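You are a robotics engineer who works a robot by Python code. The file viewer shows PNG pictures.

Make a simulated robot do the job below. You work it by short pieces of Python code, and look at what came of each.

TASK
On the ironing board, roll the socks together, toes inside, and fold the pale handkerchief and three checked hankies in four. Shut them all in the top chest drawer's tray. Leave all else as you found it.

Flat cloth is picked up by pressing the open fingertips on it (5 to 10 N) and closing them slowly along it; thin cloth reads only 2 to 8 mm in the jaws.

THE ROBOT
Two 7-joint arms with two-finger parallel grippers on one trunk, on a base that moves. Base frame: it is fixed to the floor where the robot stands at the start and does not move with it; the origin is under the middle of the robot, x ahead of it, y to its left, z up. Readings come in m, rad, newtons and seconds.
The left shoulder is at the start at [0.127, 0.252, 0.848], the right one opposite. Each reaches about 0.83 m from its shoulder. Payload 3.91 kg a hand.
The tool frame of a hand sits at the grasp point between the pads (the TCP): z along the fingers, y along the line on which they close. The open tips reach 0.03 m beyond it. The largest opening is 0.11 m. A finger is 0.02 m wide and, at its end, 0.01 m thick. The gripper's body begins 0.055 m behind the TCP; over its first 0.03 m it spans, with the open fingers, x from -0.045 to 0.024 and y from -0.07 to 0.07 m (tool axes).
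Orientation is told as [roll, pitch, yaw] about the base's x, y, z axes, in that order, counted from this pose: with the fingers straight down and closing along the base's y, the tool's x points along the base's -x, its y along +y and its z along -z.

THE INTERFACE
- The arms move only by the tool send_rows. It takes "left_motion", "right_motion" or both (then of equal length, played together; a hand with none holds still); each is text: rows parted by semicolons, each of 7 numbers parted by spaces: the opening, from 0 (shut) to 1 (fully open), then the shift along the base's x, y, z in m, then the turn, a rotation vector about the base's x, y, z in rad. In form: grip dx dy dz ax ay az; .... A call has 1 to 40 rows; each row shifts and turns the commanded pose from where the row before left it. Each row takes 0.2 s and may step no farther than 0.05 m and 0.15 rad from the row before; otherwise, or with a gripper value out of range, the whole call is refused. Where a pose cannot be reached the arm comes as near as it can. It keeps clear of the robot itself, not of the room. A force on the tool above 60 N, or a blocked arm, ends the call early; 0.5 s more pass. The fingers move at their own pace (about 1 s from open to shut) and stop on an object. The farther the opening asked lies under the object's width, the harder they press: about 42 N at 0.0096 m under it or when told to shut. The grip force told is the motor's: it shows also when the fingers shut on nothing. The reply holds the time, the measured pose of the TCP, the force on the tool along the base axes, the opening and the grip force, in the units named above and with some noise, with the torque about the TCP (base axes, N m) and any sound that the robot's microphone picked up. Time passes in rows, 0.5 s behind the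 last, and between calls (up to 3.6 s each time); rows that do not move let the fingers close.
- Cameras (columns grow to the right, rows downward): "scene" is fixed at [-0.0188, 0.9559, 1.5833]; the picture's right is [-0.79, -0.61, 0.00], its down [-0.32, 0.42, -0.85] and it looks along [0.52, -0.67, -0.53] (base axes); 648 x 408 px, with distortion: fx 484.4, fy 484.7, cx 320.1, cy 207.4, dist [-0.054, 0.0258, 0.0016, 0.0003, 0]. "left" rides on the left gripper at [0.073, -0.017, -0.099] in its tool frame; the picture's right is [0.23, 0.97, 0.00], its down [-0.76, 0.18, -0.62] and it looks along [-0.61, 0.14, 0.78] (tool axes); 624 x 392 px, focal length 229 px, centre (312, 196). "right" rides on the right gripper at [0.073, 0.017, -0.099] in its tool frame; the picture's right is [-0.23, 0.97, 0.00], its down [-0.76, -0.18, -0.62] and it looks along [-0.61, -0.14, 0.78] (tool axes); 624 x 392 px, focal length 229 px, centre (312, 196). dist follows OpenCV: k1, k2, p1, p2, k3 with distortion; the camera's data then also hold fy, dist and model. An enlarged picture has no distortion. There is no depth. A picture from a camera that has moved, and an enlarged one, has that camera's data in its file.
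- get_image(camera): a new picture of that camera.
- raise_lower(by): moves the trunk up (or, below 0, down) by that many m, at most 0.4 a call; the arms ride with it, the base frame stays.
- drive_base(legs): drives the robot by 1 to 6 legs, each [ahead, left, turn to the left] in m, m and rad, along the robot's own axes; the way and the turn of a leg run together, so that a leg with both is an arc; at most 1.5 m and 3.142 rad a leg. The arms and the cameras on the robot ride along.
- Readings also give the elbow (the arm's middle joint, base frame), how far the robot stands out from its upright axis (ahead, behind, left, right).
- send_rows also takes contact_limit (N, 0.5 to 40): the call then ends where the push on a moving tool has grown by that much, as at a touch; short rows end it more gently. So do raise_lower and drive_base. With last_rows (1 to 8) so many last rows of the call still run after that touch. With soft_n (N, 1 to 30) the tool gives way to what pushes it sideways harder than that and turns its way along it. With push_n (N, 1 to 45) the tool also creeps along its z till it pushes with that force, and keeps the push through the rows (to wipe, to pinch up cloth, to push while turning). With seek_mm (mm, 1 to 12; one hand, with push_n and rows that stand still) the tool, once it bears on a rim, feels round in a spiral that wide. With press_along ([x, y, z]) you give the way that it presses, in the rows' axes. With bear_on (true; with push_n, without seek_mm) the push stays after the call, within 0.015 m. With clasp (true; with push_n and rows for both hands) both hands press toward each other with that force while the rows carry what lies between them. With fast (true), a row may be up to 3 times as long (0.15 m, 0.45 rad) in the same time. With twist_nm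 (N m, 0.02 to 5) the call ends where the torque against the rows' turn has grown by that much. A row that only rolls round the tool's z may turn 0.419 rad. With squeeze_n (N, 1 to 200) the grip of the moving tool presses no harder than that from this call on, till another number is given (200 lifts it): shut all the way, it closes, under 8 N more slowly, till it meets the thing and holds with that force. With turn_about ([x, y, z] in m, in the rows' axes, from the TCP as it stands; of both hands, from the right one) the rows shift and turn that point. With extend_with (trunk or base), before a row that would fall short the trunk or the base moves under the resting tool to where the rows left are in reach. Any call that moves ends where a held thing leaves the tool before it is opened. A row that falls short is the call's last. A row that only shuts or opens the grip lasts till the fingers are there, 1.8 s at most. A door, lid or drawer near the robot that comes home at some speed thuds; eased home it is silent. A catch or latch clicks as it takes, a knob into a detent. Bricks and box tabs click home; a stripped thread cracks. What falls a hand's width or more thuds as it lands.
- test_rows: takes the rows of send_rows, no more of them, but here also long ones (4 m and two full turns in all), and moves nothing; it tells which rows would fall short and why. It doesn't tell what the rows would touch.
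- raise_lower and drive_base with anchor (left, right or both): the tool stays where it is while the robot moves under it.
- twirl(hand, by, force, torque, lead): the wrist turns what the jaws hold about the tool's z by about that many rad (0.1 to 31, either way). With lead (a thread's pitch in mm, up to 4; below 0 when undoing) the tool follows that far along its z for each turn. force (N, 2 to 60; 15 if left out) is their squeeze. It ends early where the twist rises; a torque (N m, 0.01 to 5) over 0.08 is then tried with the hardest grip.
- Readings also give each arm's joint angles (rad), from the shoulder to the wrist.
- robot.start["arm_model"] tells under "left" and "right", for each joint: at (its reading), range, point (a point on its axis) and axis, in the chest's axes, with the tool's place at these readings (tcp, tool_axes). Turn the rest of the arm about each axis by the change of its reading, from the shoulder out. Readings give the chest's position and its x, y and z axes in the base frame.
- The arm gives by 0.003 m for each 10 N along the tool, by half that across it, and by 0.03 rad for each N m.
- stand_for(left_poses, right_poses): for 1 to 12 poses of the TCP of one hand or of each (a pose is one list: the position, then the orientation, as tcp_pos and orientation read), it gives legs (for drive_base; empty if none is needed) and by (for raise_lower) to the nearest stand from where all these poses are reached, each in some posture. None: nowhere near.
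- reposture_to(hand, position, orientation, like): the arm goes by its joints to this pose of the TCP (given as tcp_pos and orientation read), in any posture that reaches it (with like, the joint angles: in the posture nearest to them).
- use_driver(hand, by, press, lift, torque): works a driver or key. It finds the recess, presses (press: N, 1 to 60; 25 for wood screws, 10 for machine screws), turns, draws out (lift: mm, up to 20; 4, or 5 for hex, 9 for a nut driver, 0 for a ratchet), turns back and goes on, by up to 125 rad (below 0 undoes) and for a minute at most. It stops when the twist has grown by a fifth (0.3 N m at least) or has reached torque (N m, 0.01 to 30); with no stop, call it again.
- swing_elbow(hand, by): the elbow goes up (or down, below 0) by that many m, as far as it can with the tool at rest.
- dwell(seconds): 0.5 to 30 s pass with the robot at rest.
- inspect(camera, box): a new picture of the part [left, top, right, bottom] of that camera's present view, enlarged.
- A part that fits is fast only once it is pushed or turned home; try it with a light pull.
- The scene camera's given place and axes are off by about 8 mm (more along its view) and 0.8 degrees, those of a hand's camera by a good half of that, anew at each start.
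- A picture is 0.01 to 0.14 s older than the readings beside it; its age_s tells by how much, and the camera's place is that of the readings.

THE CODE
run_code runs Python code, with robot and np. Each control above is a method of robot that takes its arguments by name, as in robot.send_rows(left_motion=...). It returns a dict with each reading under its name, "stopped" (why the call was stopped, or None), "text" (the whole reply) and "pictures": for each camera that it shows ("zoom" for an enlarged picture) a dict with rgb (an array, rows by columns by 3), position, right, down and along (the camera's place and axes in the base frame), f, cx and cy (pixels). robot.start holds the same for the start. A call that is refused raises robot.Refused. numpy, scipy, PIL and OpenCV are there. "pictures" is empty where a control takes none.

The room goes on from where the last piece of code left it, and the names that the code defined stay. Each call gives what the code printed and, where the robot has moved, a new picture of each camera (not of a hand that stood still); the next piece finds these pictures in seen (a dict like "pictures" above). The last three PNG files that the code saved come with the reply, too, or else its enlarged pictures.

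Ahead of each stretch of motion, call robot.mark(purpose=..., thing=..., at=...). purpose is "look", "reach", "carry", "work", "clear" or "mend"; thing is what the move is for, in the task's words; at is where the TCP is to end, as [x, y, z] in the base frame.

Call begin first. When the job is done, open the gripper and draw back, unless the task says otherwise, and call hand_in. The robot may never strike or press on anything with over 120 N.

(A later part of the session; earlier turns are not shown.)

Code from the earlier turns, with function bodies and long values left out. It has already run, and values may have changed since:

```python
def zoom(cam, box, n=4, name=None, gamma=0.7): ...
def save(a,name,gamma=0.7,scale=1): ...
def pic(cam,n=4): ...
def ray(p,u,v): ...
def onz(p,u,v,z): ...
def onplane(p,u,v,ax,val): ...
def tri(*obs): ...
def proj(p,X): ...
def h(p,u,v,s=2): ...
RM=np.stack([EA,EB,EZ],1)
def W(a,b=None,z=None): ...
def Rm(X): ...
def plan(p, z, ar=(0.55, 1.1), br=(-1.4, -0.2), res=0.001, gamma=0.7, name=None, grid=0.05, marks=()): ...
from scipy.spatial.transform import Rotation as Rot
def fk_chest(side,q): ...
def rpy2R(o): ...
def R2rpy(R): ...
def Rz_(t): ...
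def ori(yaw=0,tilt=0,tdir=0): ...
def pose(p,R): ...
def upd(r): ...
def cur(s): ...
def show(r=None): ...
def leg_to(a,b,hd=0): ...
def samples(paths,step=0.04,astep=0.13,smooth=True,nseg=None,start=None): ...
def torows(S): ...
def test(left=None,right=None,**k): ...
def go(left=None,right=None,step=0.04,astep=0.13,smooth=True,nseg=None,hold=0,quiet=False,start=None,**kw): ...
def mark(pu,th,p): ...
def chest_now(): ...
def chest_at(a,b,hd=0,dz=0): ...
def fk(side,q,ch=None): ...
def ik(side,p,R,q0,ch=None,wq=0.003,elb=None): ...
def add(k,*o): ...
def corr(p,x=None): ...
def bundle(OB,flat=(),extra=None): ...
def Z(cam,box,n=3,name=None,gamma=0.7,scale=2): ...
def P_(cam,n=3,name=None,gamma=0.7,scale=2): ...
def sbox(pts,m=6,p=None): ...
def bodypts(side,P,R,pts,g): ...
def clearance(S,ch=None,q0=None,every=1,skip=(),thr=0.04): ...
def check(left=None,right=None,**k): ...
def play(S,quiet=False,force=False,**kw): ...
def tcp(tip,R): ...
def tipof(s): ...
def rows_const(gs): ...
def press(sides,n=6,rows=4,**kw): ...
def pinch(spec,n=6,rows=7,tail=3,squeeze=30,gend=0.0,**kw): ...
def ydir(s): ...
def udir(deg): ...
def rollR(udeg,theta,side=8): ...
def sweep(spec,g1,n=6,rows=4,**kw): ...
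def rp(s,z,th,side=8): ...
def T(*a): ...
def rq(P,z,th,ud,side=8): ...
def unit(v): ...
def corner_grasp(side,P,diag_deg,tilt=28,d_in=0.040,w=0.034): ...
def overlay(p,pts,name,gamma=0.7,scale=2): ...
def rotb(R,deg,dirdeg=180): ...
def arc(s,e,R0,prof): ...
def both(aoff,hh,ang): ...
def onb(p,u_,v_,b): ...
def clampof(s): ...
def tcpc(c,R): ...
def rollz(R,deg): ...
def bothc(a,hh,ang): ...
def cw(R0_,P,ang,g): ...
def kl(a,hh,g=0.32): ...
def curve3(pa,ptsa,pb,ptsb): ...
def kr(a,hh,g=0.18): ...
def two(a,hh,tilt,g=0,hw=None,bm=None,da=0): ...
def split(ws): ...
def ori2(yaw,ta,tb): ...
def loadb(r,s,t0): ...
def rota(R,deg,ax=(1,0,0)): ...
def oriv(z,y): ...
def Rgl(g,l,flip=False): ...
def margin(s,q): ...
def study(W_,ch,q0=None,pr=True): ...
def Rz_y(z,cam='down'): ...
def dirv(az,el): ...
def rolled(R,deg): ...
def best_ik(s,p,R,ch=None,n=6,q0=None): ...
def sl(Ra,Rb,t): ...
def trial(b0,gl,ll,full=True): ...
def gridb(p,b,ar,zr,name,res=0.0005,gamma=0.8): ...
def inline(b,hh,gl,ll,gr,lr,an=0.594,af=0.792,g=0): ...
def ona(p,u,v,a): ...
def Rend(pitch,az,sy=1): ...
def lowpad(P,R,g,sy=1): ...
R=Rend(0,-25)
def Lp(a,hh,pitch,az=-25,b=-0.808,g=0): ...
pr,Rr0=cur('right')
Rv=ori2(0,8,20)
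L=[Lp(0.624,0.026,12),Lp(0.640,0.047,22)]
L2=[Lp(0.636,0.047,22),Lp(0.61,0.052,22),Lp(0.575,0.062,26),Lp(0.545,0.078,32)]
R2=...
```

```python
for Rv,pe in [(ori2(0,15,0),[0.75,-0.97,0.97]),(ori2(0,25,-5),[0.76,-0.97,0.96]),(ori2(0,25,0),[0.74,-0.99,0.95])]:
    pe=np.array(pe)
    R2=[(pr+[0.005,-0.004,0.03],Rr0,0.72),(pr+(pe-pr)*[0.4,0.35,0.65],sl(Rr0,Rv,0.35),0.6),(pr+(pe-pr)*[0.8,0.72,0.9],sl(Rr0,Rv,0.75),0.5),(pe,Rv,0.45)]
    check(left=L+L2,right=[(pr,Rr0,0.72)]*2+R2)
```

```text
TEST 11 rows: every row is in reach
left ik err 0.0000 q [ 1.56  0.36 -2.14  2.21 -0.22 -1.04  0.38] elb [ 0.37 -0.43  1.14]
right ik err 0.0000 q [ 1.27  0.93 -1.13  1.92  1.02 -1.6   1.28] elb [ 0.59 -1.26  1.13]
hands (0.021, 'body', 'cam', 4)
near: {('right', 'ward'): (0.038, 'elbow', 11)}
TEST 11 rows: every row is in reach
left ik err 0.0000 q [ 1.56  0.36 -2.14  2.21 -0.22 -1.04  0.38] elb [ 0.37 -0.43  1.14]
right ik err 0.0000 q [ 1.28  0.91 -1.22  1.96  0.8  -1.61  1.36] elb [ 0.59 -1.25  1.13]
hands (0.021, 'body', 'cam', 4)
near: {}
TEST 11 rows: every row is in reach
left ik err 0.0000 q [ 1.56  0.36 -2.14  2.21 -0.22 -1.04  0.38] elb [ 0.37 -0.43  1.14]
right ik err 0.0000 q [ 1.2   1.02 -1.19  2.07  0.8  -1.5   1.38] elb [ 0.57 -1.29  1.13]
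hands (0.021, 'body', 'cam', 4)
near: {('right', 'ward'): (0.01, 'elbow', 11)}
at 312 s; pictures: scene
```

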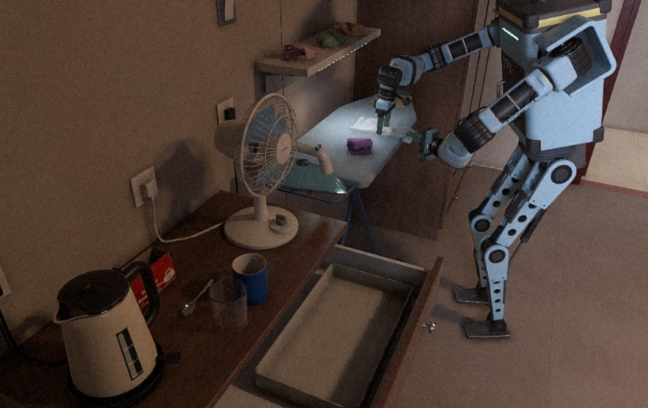

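```python
Rv,pe=ori2(0,25,-5),np.array([0.76,-0.96,0.96])
R2=[(pr+[0.005,-0.004,0.03],Rr0,0.72),(pr+(pe-pr)*[0.4,0.35,0.65],sl(Rr0,Rv,0.35),0.6),(pr+(pe-pr)*[0.8,0.72,0.9],sl(Rr0,Rv,0.75),0.5),(pe,Rv,0.45)]
mark('work','pale handkerchief',L2[-1][0])
L=[Lp(0.624,0.026,10),Lp(0.638,0.045,19)]
L2=[Lp(0.630,0.047,20),Lp(0.61,0.052,22),Lp(0.575,0.062,26),Lp(0.545,0.078,32)]
r=go(left=L+L2,right=[(pr,Rr0,0.72)]*2+R2,step=0.025)
print(tipof('left'))
BX=sbox([[0.5,-0.9,0.8],[0.87,-0.72,0.95],[0.5,-0.72,0.8],[0.87,-0.9,0.95]])
pz=Z('scene',BX,3,'s0.png');pR=P_('right',3,'r0.png')
```

```text
t 315.4 stopped None
l [ 0.522  -0.7951  0.9257] z [ 0.76 -0.42 -0.49] y [ 0.54 -0.01  0.84] F [0.1 0.7 0.3] w 0.0019 g 25.5 q [ 1.52  0.38 -2.09  2.21 -0.2  -1.03  0.31] elb [ 0.36 -0.43  1.12]
r [ 0.7604 -0.9602  0.9599] z [ 0.42 -0.09 -0.9 ] y [ 0.02  1.   -0.09] F [0.  0.  0.7] w 0.049 g 0.1 q [ 1.29  0.88 -1.23  1.95  0.8  -1.63  1.36] elb [ 0.6  -1.24  1.12]
base [ 0.1931 -0.876 ] 22.0 chest [ 0.2014 -0.8721  1.2374] bow 14.0 out [0.53, 0.28, 0.42, 0.56] travel [-0.486, 0.028]
NOTE: ["left joints allow a turn about the tool's z of: [4.014, -4.363]", "right joints allow a turn about the tool's z of: [2.967, -4.712]"]
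[ 0.5449 -0.8078  0.9111]
at 316 s; pictures: scene, right, left, s0.png, r0.png
```

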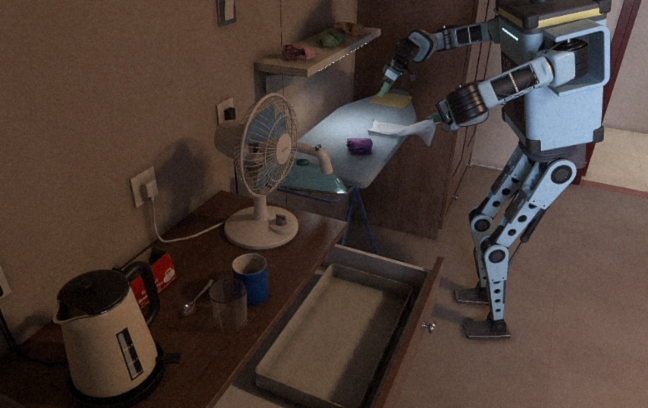

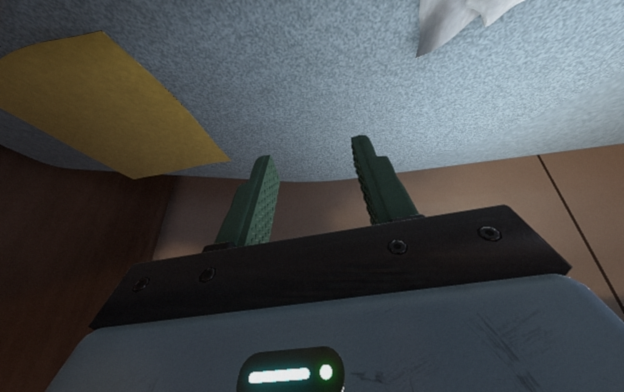

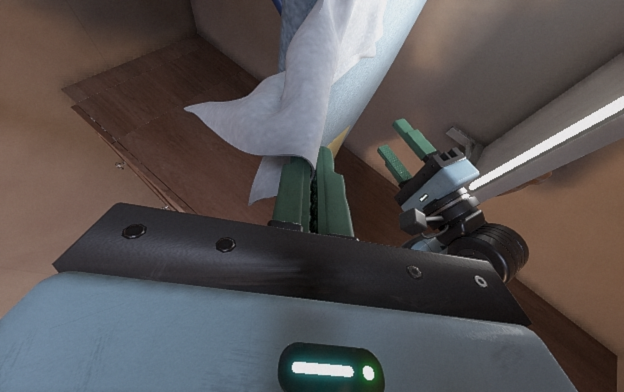

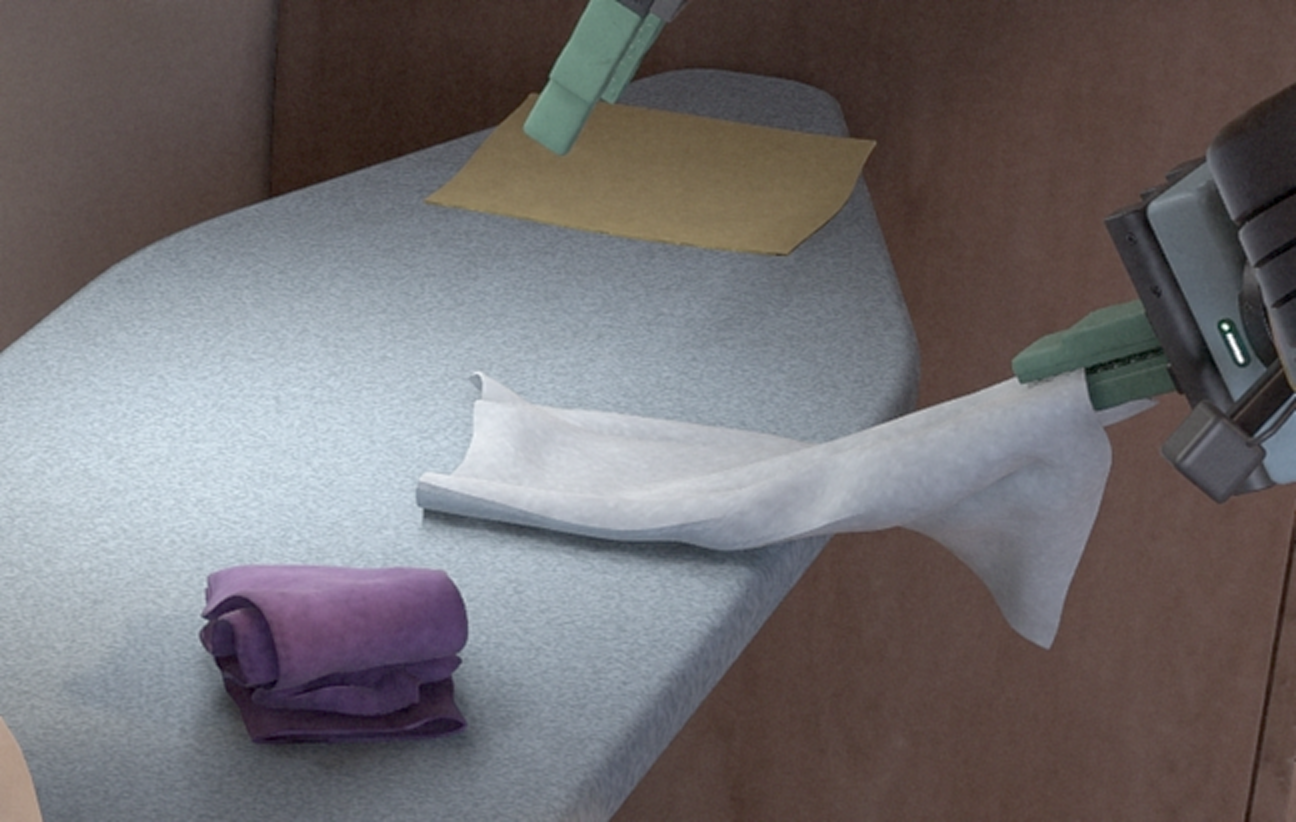

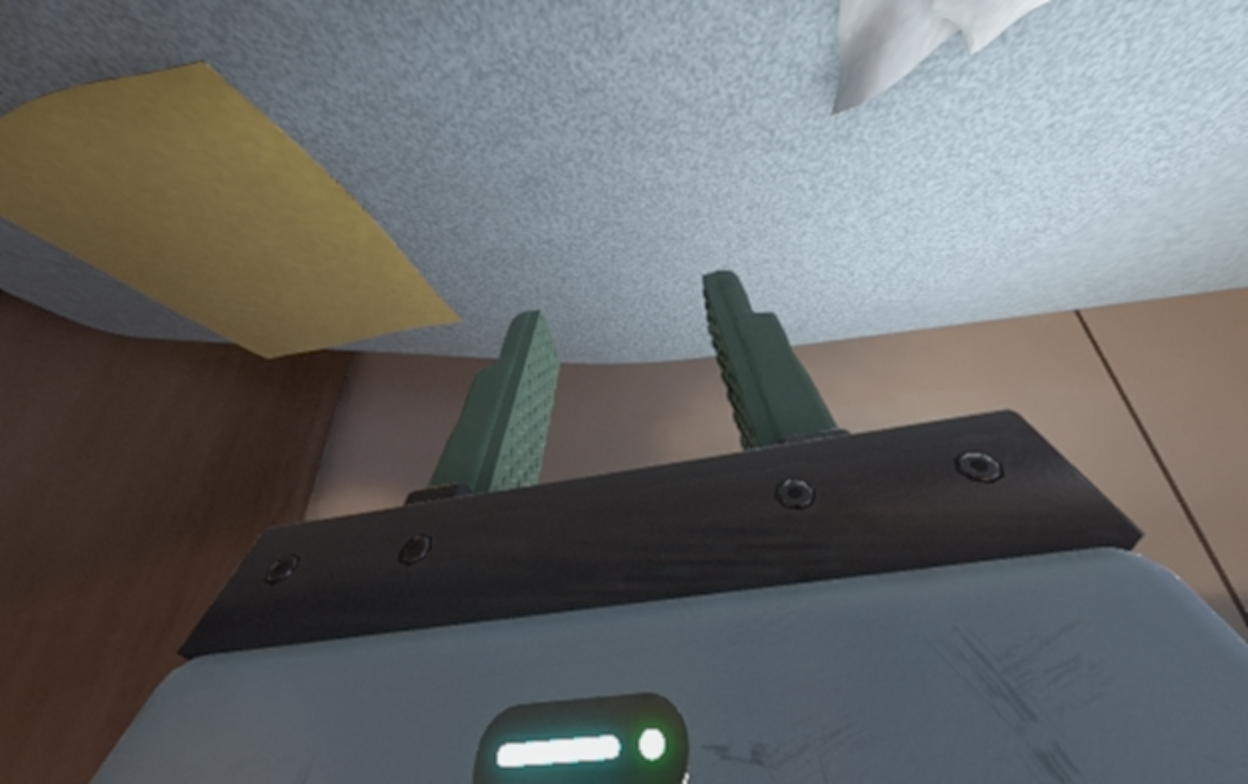

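```python
for nm,(u,v,z) in dict(tubefar=(420,510,0.836),tubetop=(425,474,0.85),mid=(462,468,0.838),topcorner=(477,402,0.845),botcorner=(474,376,0.845),tubemid=(730,548,0.838)).items():
    print(nm,Rm(onz(pz,u/2,v/2,z)))
print('bot corner',T(h(pz,474,376),h(pR,834,112)))
print('top corner',T(h(pz,477,402),h(pR,972,53)))
pL=P_('left',3,'l0.png')
```

```text
tubefar [ 0.7583 -0.7538  0.836 ]
tubetop [ 0.758  -0.7563  0.85  ]
mid [ 0.7563 -0.7963  0.838 ]
topcorner [ 0.7686 -0.848   0.845 ]
botcorner [ 0.7791 -0.8743  0.845 ]
tubemid [ 0.638  -0.7659  0.838 ]
bot corner (array([ 0.7817, -0.8799,  0.8434]), [0.0007, 0.0007])
top corner (array([ 0.7673, -0.8405,  0.8488]), [0.001, 0.001])
at 316 s; pictures: l0.png
```

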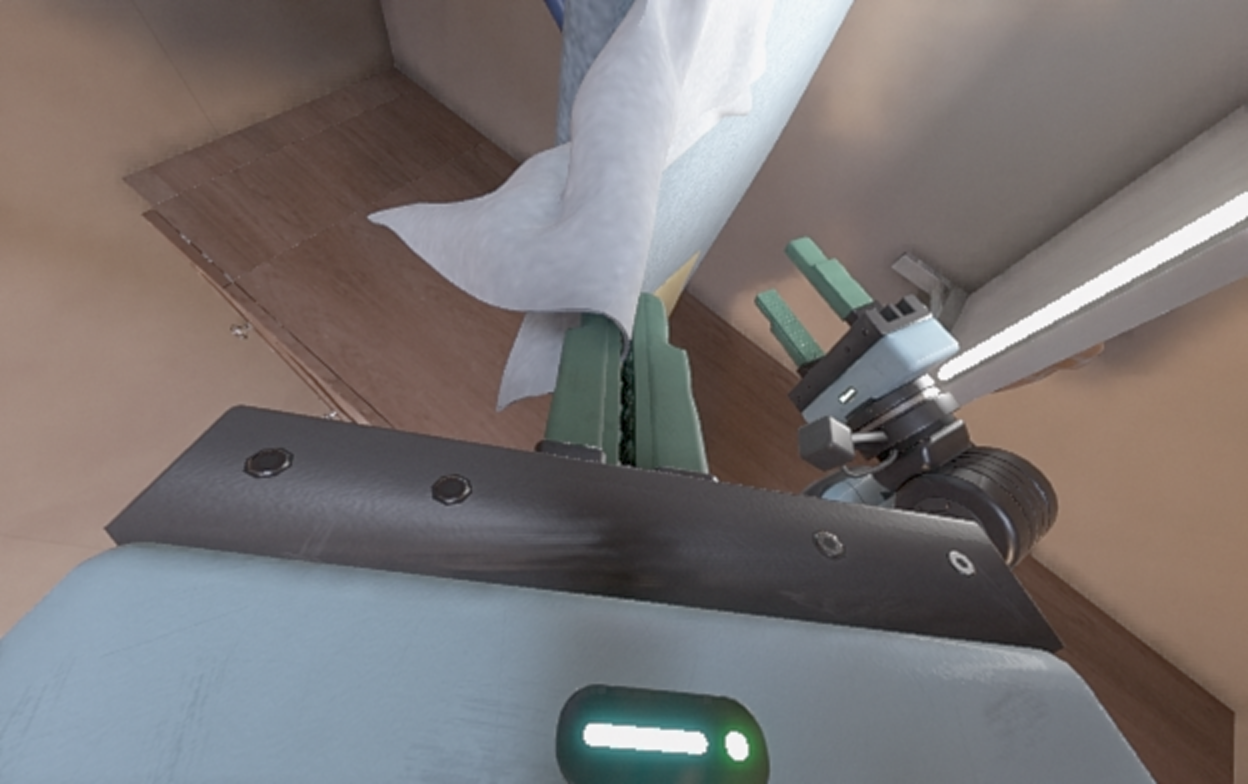

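```python
print('flap tip',T(h(pz,1050,648),h(pL,370,217)))
print('far side corner',T(h(pz,1152,400),h(pL,499,409)))
curve3(pz,[(1088,375),(1090,405),(1110,450),(1090,530),(1070,590)],pL,[(628,350),(622,322),(580,310),(520,310),(470,295),(420,255),(372,218)])
pl2=Z('left',[170,0,390,215],3,'l1.png')
ps2=Z('scene',sbox([[0.49,-0.87,0.8],[0.66,-0.74,0.94],[0.49,-0.74,0.8],[0.66,-0.87,0.94]],2),3,'s1.png')
```

```text
flap tip (array([ 0.531 , -0.8495,  0.7855]), [0.0026, 0.0026])
far side corner (array([ 0.5016, -0.8333,  0.8958]), [0.0018, 0.0018])
(1088, 375) (array([ 0.5148, -0.7731,  0.9251]), [0.001, 0.001])
(1090, 405) (array([ 0.5095, -0.7585,  0.9206]), [0.0, 0.0])
(1110, 450) (array([ 0.5015, -0.7662,  0.9021]), [0.0001, 0.0001])
(1090, 530) (array([ 0.5097, -0.794 ,  0.8587]), [0.0001, 0.0001])
(1070, 590) (array([ 0.5173, -0.8123,  0.8257]), [0.0, 0.0])
at 316 s; pictures: l1.png, s1.png
```

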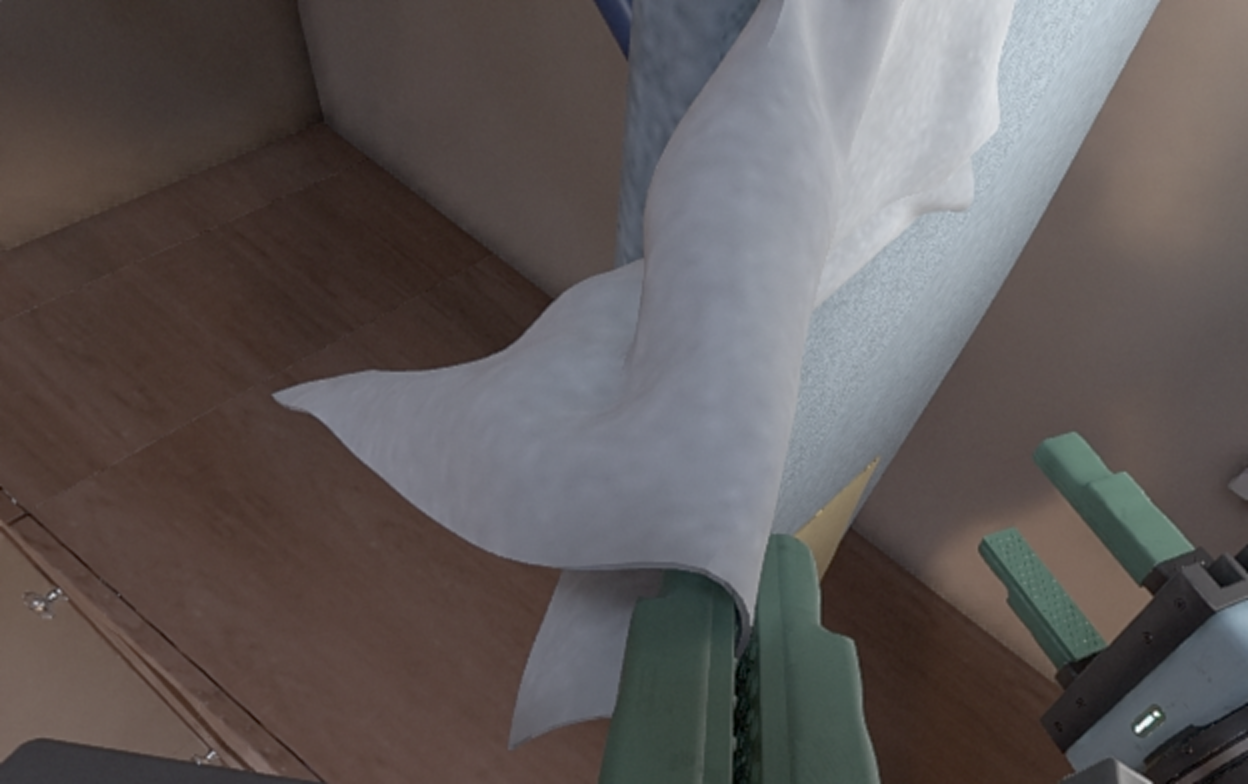

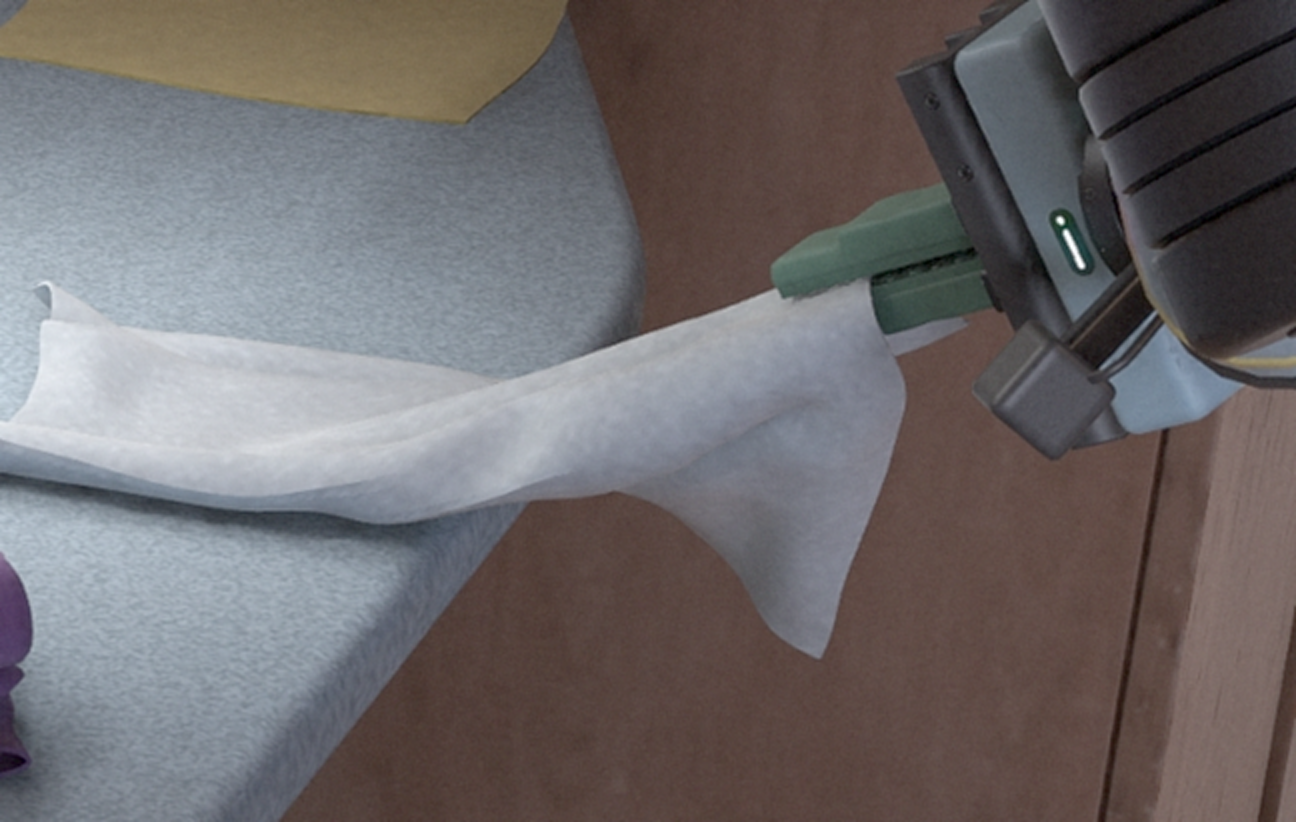

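```python
C0=T(h(ps2,820,657),h(pl2,275,396));print(C0)
E2=curve3(ps2,[(790,645),(765,622),(740,570),(690,522),(640,496)],pl2,[(275,396),(320,381),(370,370),(440,368),(500,352),(545,310),(580,280),(640,260)])
E1=curve3(ps2,[(832,625),(845,580),(870,510)],pl2,[(275,396),(310,412),(380,475),(450,530),(520,563),(600,564)])
c0=C0[0];e2=E2[2][0]-c0;e2/=np.linalg.norm(e2);e1=E1[1][0]-c0;e1/=np.linalg.norm(e1)
n=np.cross(e1,e2);n/=np.linalg.norm(n);bis=(e1+e2)/np.linalg.norm(e1+e2)
print('e1',e1,'e2',e2,'n',n,'bis',bis,np.degrees(np.arccos(e1@e2)))
for az in (25,40,55,70):
  for el in (15,30,45):
    z=dirv(az,el);R=oriv(z,n)
    print(az,el,'mis',round(np.degrees(np.arcsin(z@n))),'inplane',round(np.degrees(np.arctan2(z@e1,z@e2))),best_ik('right',tcp(c0+0.03*bis,R),R))
```

```text
(array([ 0.5314, -0.8508,  0.7843]), [0.0023, 0.0023])
(790, 645) (array([ 0.5388, -0.8529,  0.7844]), [0.0, 0.0])
(765, 622) (array([ 0.5458, -0.8472,  0.7926]), [0.0001, 0.0001])
(740, 570) (array([ 0.5522, -0.8334,  0.813 ]), [0.0001, 0.0001])
(690, 522) (array([ 0.5661, -0.8239,  0.8288]), [0.0, 0.0])
(640, 496) (array([ 0.5764, -0.8026,  0.8429]), [0.0, 0.0])
(832, 625) (array([ 0.5248, -0.833 ,  0.802 ]), [0.001, 0.001])
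(845, 580) (array([ 0.5187, -0.8145,  0.8238]), [0.0, 0.0])
(870, 510) (array([ 0.5114, -0.7971,  0.8529]), [0.0, 0.0])
e1 [-0.2312  0.6588  0.7159] e2 [0.5256 0.4403 0.728 ] n [ 0.227   0.7521 -0.6188] bis [0.1601 0.5979 0.7854] 46.39400547614298
25 15 mis 20 inplane 17 ((0.62, 6), array([ 0.26,  0.38, -1.3 ,  1.48, -1.85, -1.38,  1.22]), array([ 0.36, -1.18,  0.91]))
25 30 mis 8 inplane 24 ((0.33, 6), array([ 0.4 ,  0.28, -1.47,  1.16, -1.92, -1.68,  1.34]), array([ 0.39, -1.14,  0.91]))
25 45 mis -4 inplane 29 ((0.07, 6), array([ 0.47,  0.1 , -1.49,  0.73, -2.01, -1.94,  1.53]), array([ 0.39, -1.07,  0.91]))
40 15 mis 28 inplane 26 ((0.66, 5), array([ 0.09,  0.45, -1.02,  1.54, -2.2 , -1.02,  1.34]), array([ 0.33, -1.22,  0.92]))
40 30 mis 15 inplane 31 ((0.58, 6), array([ 0.3 ,  0.37, -1.26,  1.22, -2.23, -1.43,  1.41]), array([ 0.37, -1.18,  0.91]))
40 45 mis 2 inplane 34 ((0.15, 6), array([ 0.5 ,  0.2 , -1.55,  0.81, -2.1 , -1.86,  1.5 ]), array([ 0.41, -1.1 ,  0.91]))
55 15 mis 34 inplane 35 ((0.28, 3), array([ 0.96,  0.49, -2.29,  1.55, -1.52, -1.62,  1.12]), array([ 0.54, -1.16,  0.99]))
55 30 mis 20 inplane 37 ((0.24, 5), array([ 0.2 ,  0.4 , -1.  ,  1.23, -2.62, -1.25,  1.58]), array([ 0.36, -1.2 ,  0.92]))
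55 45 mis 5 inplane 39 ((0.26, 6), array([ 0.47,  0.26, -1.4 ,  0.82, -2.36, -1.75,  1.54]), array([ 0.41, -1.12,  0.91]))
70 15 mis 37 inplane 43 ((0.62, 3), array([ 0.81,  0.67, -1.94,  1.5 , -1.97, -1.24,  1.15]), array([ 0.51, -1.22,  0.99]))
70 30 mis 22 inplane 43 ((0.0, 5), array([ 0.25,  0.44, -0.95,  1.19, -2.86, -1.24,  1.67]), array([ 0.38, -1.2 ,  0.92]))
70 45 mis 7 inplane 44 ((0.24, 5), array([ 0.47,  0.28, -1.27,  0.77, -2.63, -1.72,  1.61]), array([ 0.41, -1.13,  0.91]))
at 316 s; pictures: none, as the robot has not moved
```

```python
n=np.array([0.46,0.72,-0.514]);z=dirv(32,32);Rg=oriv(z,n)
pr,Rr0=cur('right')
pre=tcp(c0-0.035*z+[0,-0.005,0],Rg)
print(Rot.from_matrix(Rg@Rr0.T).magnitude())
Wr=[([0.64,-0.985,0.945],sl(Rr0,Rg,0.3),0.45),([0.53,-0.975,0.87],sl(Rr0,Rg,0.62),0.45),([0.475,-0.925,0.775],sl(Rr0,Rg,0.9),0.42),(pre,Rg,0.4)]
check(right=Wr)
S=samples({'right':Wr})
for p,R,g in S['right'][::2]: print((p+0.03*(RM.T@R[:,2])).round(3),(RM.T@R[:,2]).round(2))
```

```text
2.0955215997975256
TEST 18 rows: every row is in reach
right ik err 0.0001 q [ 0.55  0.24 -1.96  0.94 -1.64 -1.98  1.29] elb [ 0.41 -1.11  0.91]
left ik err 0.0000 q [ 1.52  0.38 -2.09  2.21 -0.2  -1.03  0.31] elb [ 0.36 -0.43  1.12]
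hands (0.088, 'body', 'body', 8)
near: {('right', 'ward'): (0.031, 'elbow', 4)}
[ 0.773 -0.963  0.933] [ 0.42 -0.09 -0.9 ]
[ 0.727 -0.978  0.933] [ 0.61 -0.12 -0.78]
[ 0.685 -0.987  0.931] [ 0.77 -0.11 -0.63]
[ 0.646 -0.987  0.925] [ 0.89 -0.08 -0.45]
[ 0.608 -0.983  0.907] [ 0.96 -0.03 -0.27]
[ 0.575 -0.977  0.883] [ 1.    0.04 -0.09]
[ 0.545 -0.966  0.856] [0.99 0.13 0.1 ]
[ 0.516 -0.944  0.82 ] [0.93 0.24 0.27]
[ 0.5   -0.915  0.788] [0.84 0.35 0.42]
[ 0.506 -0.872  0.766] [0.72 0.45 0.53]
at 316 s; pictures: scene
```

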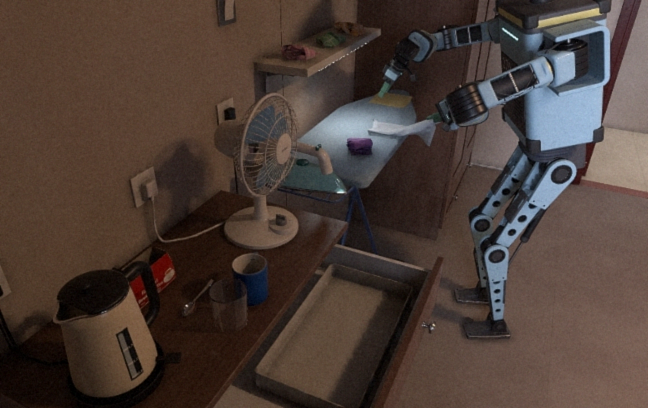

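```python
z=dirv(35,27);Rg=oriv(z,n);pre=tcp(c0-0.035*z+[0,-0.005,0.004],Rg)
Wr=[([0.64,-0.965,0.945],sl(Rr0,Rg,0.3),0.45),([0.53,-0.96,0.87],sl(Rr0,Rg,0.62),0.45),([0.475,-0.925,0.785],sl(Rr0,Rg,0.9),0.42),(pre,Rg,0.4)]
if check(right=Wr):
    mark('mend','pale handkerchief',pre)
    r=go(right=Wr,step=0.045,astep=0.145)
    pz=Z('scene',BX,3,'s0.png');pR=P_('right',3,'r0.png');pL=P_('left',3,'l0.png')
```

```text
TEST 18 rows: every row is in reach
right ik err 0.0001 q [ 0.63  0.31 -2.09  1.14 -1.56 -1.96  1.19] elb [ 0.45 -1.13  0.93]
left ik err 0.0000 q [ 1.52  0.38 -2.09  2.21 -0.2  -1.03  0.31] elb [ 0.36 -0.43  1.12]
hands (0.073, 'body', 'body', 8)
near: {}
t 319.7 stopped None
l [ 0.5219 -0.7957  0.9255] z [ 0.76 -0.42 -0.49] y [ 0.54 -0.01  0.84] F [0.  0.9 0.5] w 0.0019 g 25.1 q [ 1.52  0.38 -2.09  2.21 -0.2  -1.03  0.31] elb [ 0.36 -0.43  1.12]
r [ 0.4836 -0.889   0.7592] z [0.73 0.51 0.45] y [ 0.13  0.54 -0.83] F [0.1 0.2 0.8] w 0.0429 g 0.1 q [ 0.42  0.38 -1.67  1.14 -1.88 -1.73  1.22] elb [ 0.4  -1.17  0.92]
base [ 0.193  -0.8761] 22.0 chest [ 0.2012 -0.8729  1.2374] bow 14.0 out [0.4, 0.28, 0.42, 0.42] travel [-0.486, 0.028]
NOTE: ["right joints allow a turn about the tool's z of: [1.745, -4.363]"]
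at 320 s; pictures: scene, right, s0.png, r0.png, l0.png
```

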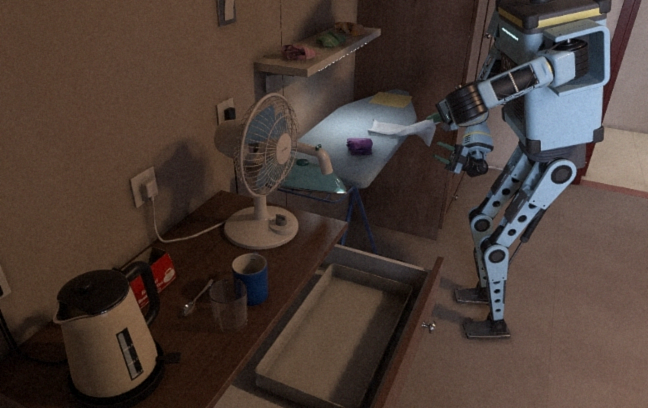

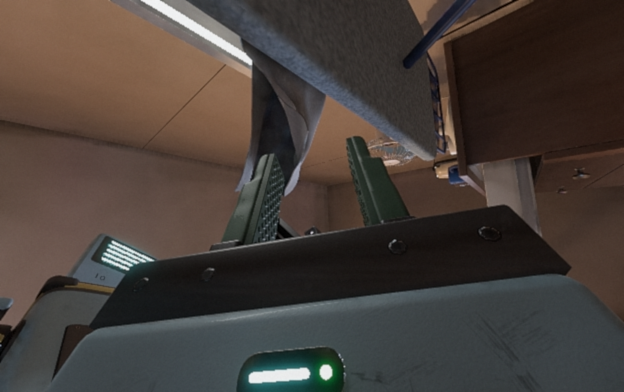

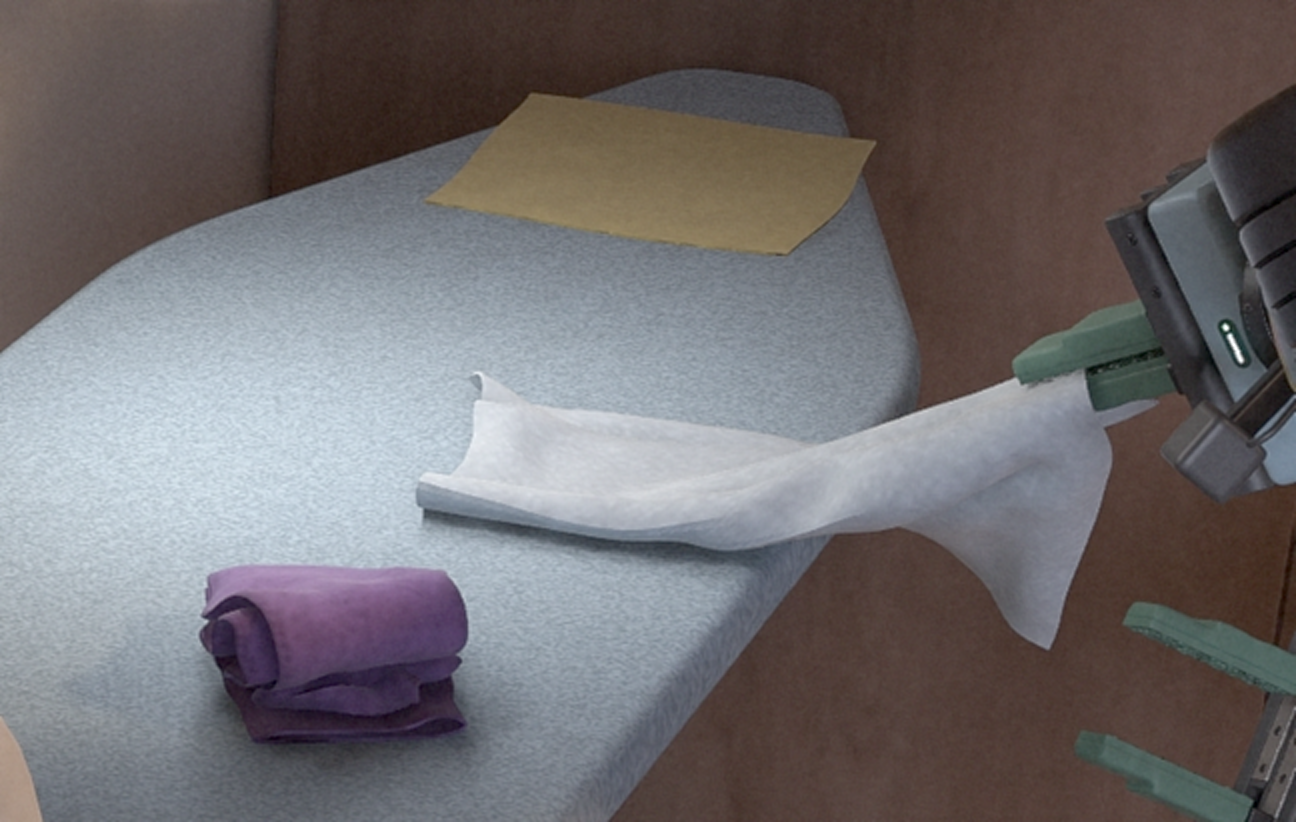

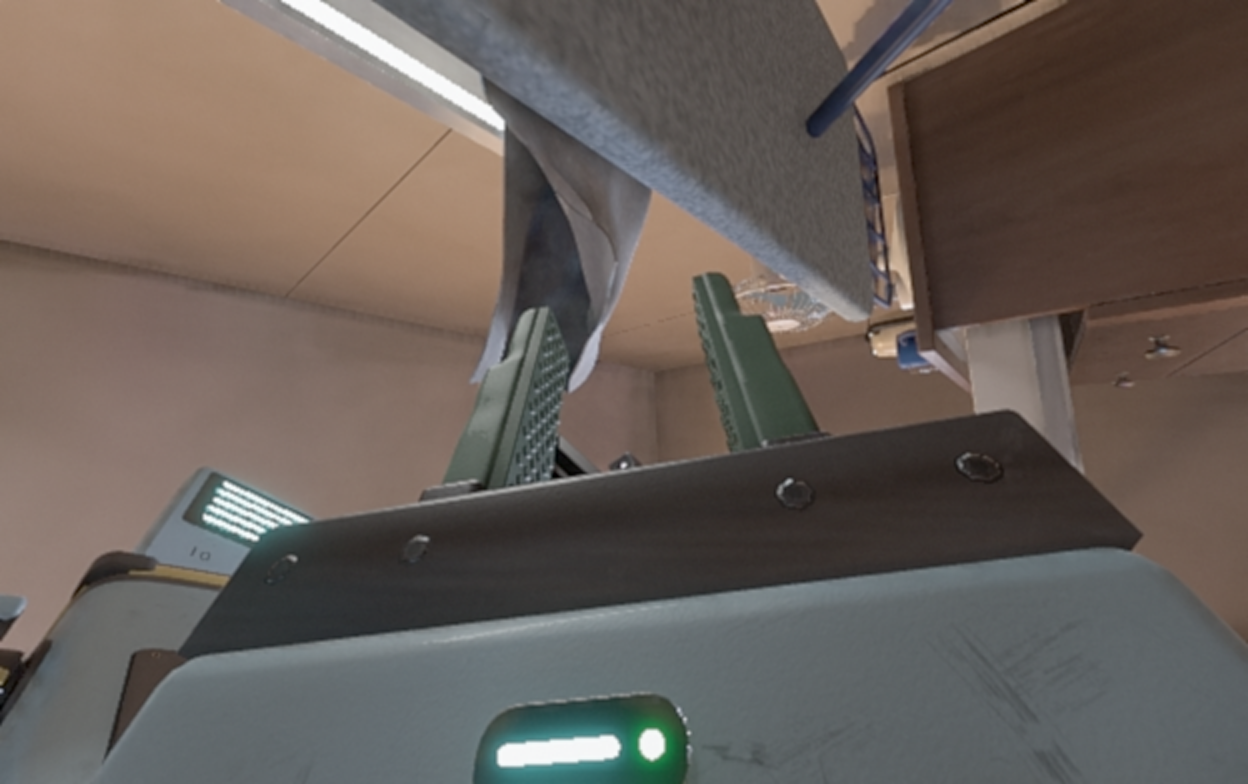

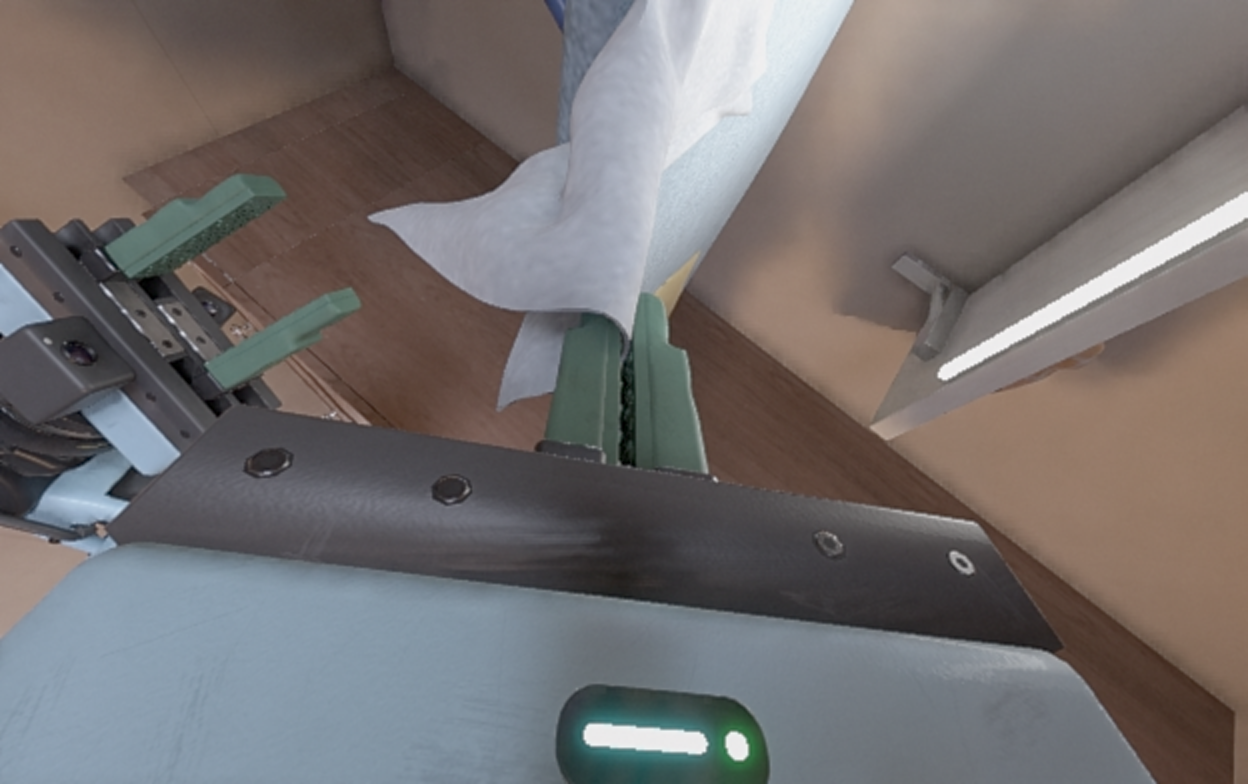

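```python
pr2=Z('right',[200,25,400,205],4,'r1.png',gamma=0.55)
print(proj(pr2,W(np.array([c0])))*2)
```

```text
[[700.5137 492.2889]]
at 320 s; pictures: r1.png
```

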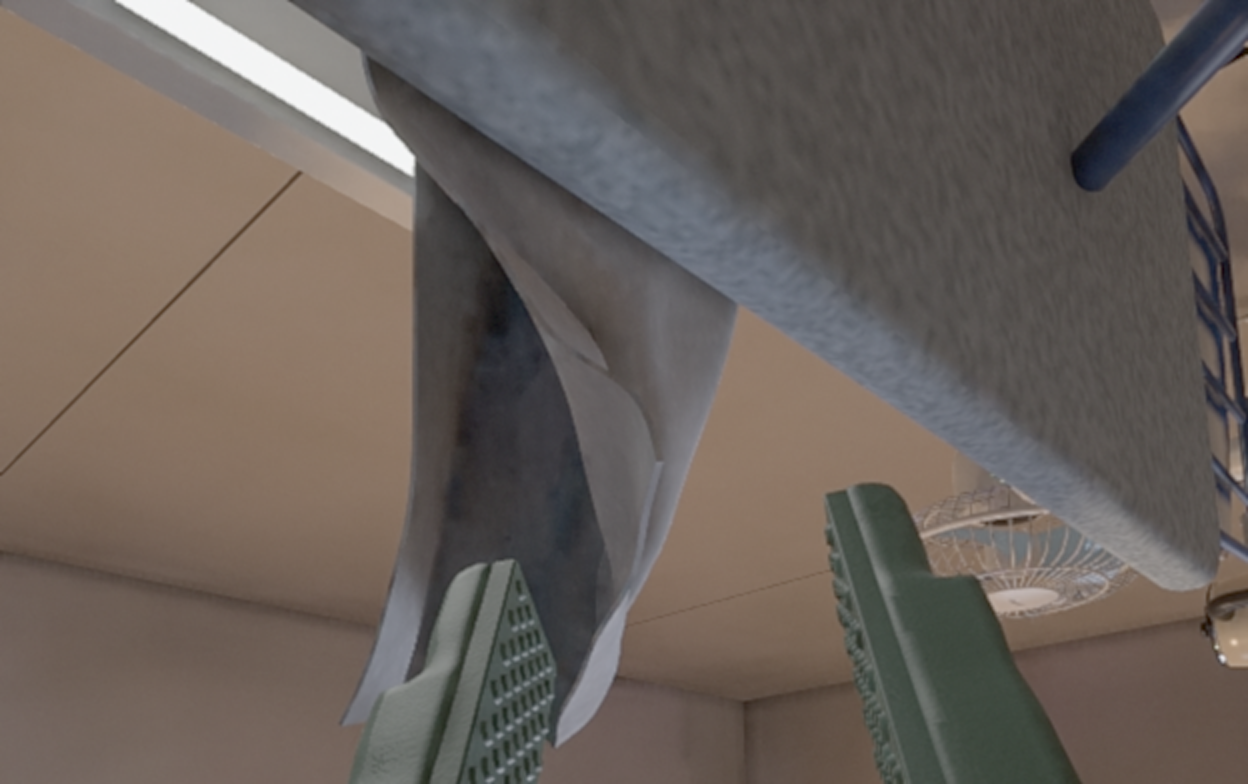

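```python
print(T(h(pz,1049,648),h(pr2,661,463)),T(h(pL,370,217),h(pr2,661,463)))
c0=T(h(pz,1049,648),h(pr2,661,463),h(pL,370,217))[0];print(c0)
E2=curve3(ps2,[(790,645),(765,622),(740,570),(690,522),(640,496)],pr2,[(661,463),(640,410),(605,368),(595,340),(540,278),(480,230),(415,158),(372,70)])
E1=curve3(ps2,[(832,625),(845,580),(870,510),(900,410)],pr2,[(661,463),(650,520),(630,590),(600,635),(560,720)])
```

```text
(array([ 0.5313, -0.8652,  0.7786]), [0.0014, 0.0014]) (array([ 0.5353, -0.856 ,  0.7844]), [0.003, 0.003])
[ 0.5335 -0.8585  0.7815]
(790, 645) (array([ 0.5402, -0.8656,  0.7809]), [0.0021, 0.0021])
(765, 622) (array([ 0.547 , -0.8577,  0.7895]), [0.0016, 0.0016])
(740, 570) (array([ 0.5621, -0.8831,  0.7915]), [0.0, 0.0])
(690, 522) (array([ 0.5768, -0.8754,  0.8069]), [0.0, 0.0])
(640, 496) (array([ 0.5872, -0.8518,  0.8221]), [0.0, 0.0])
(832, 625) (array([ 0.5282, -0.8558,  0.7916]), [0.0, 0.0])
(845, 580) (array([ 0.5234, -0.8399,  0.8128]), [0.0, 0.0])
(870, 510) (array([ 0.5166, -0.8257,  0.8409]), [0.0001, 0.0001])
(900, 410) (array([ 0.5096, -0.8017,  0.88  ]), [0.002, 0.002])
at 320 s; pictures: none, as the robot has not moved
```

```python
c0=np.array([0.533,-0.862,0.780]);d=np.array([0.56,0.095,0.867])
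Rr=RM.T@Rg;tipg=c0+0.033*d+0.008*Rr[:,1]
mark('mend','pale handkerchief',tcp(tipg,Rg))
r=go(right=[(tcp(tipg-0.025*Rr[:,2]+0.003*Rr[:,1],Rg),Rg,0.45),(tcp(tipg,Rg),Rg,0.42)],step=0.02,quiet=True)
pz=Z('scene',BX,3,'s0.png');pr2=Z('right',[200,65,420,245],3,'r1.png',gamma=0.55);pl2=Z('left',[100,20,340,200],3,'l1.png')
```

```text
at 321 s; pictures: scene, right, s0.png, r1.png, l1.png
```

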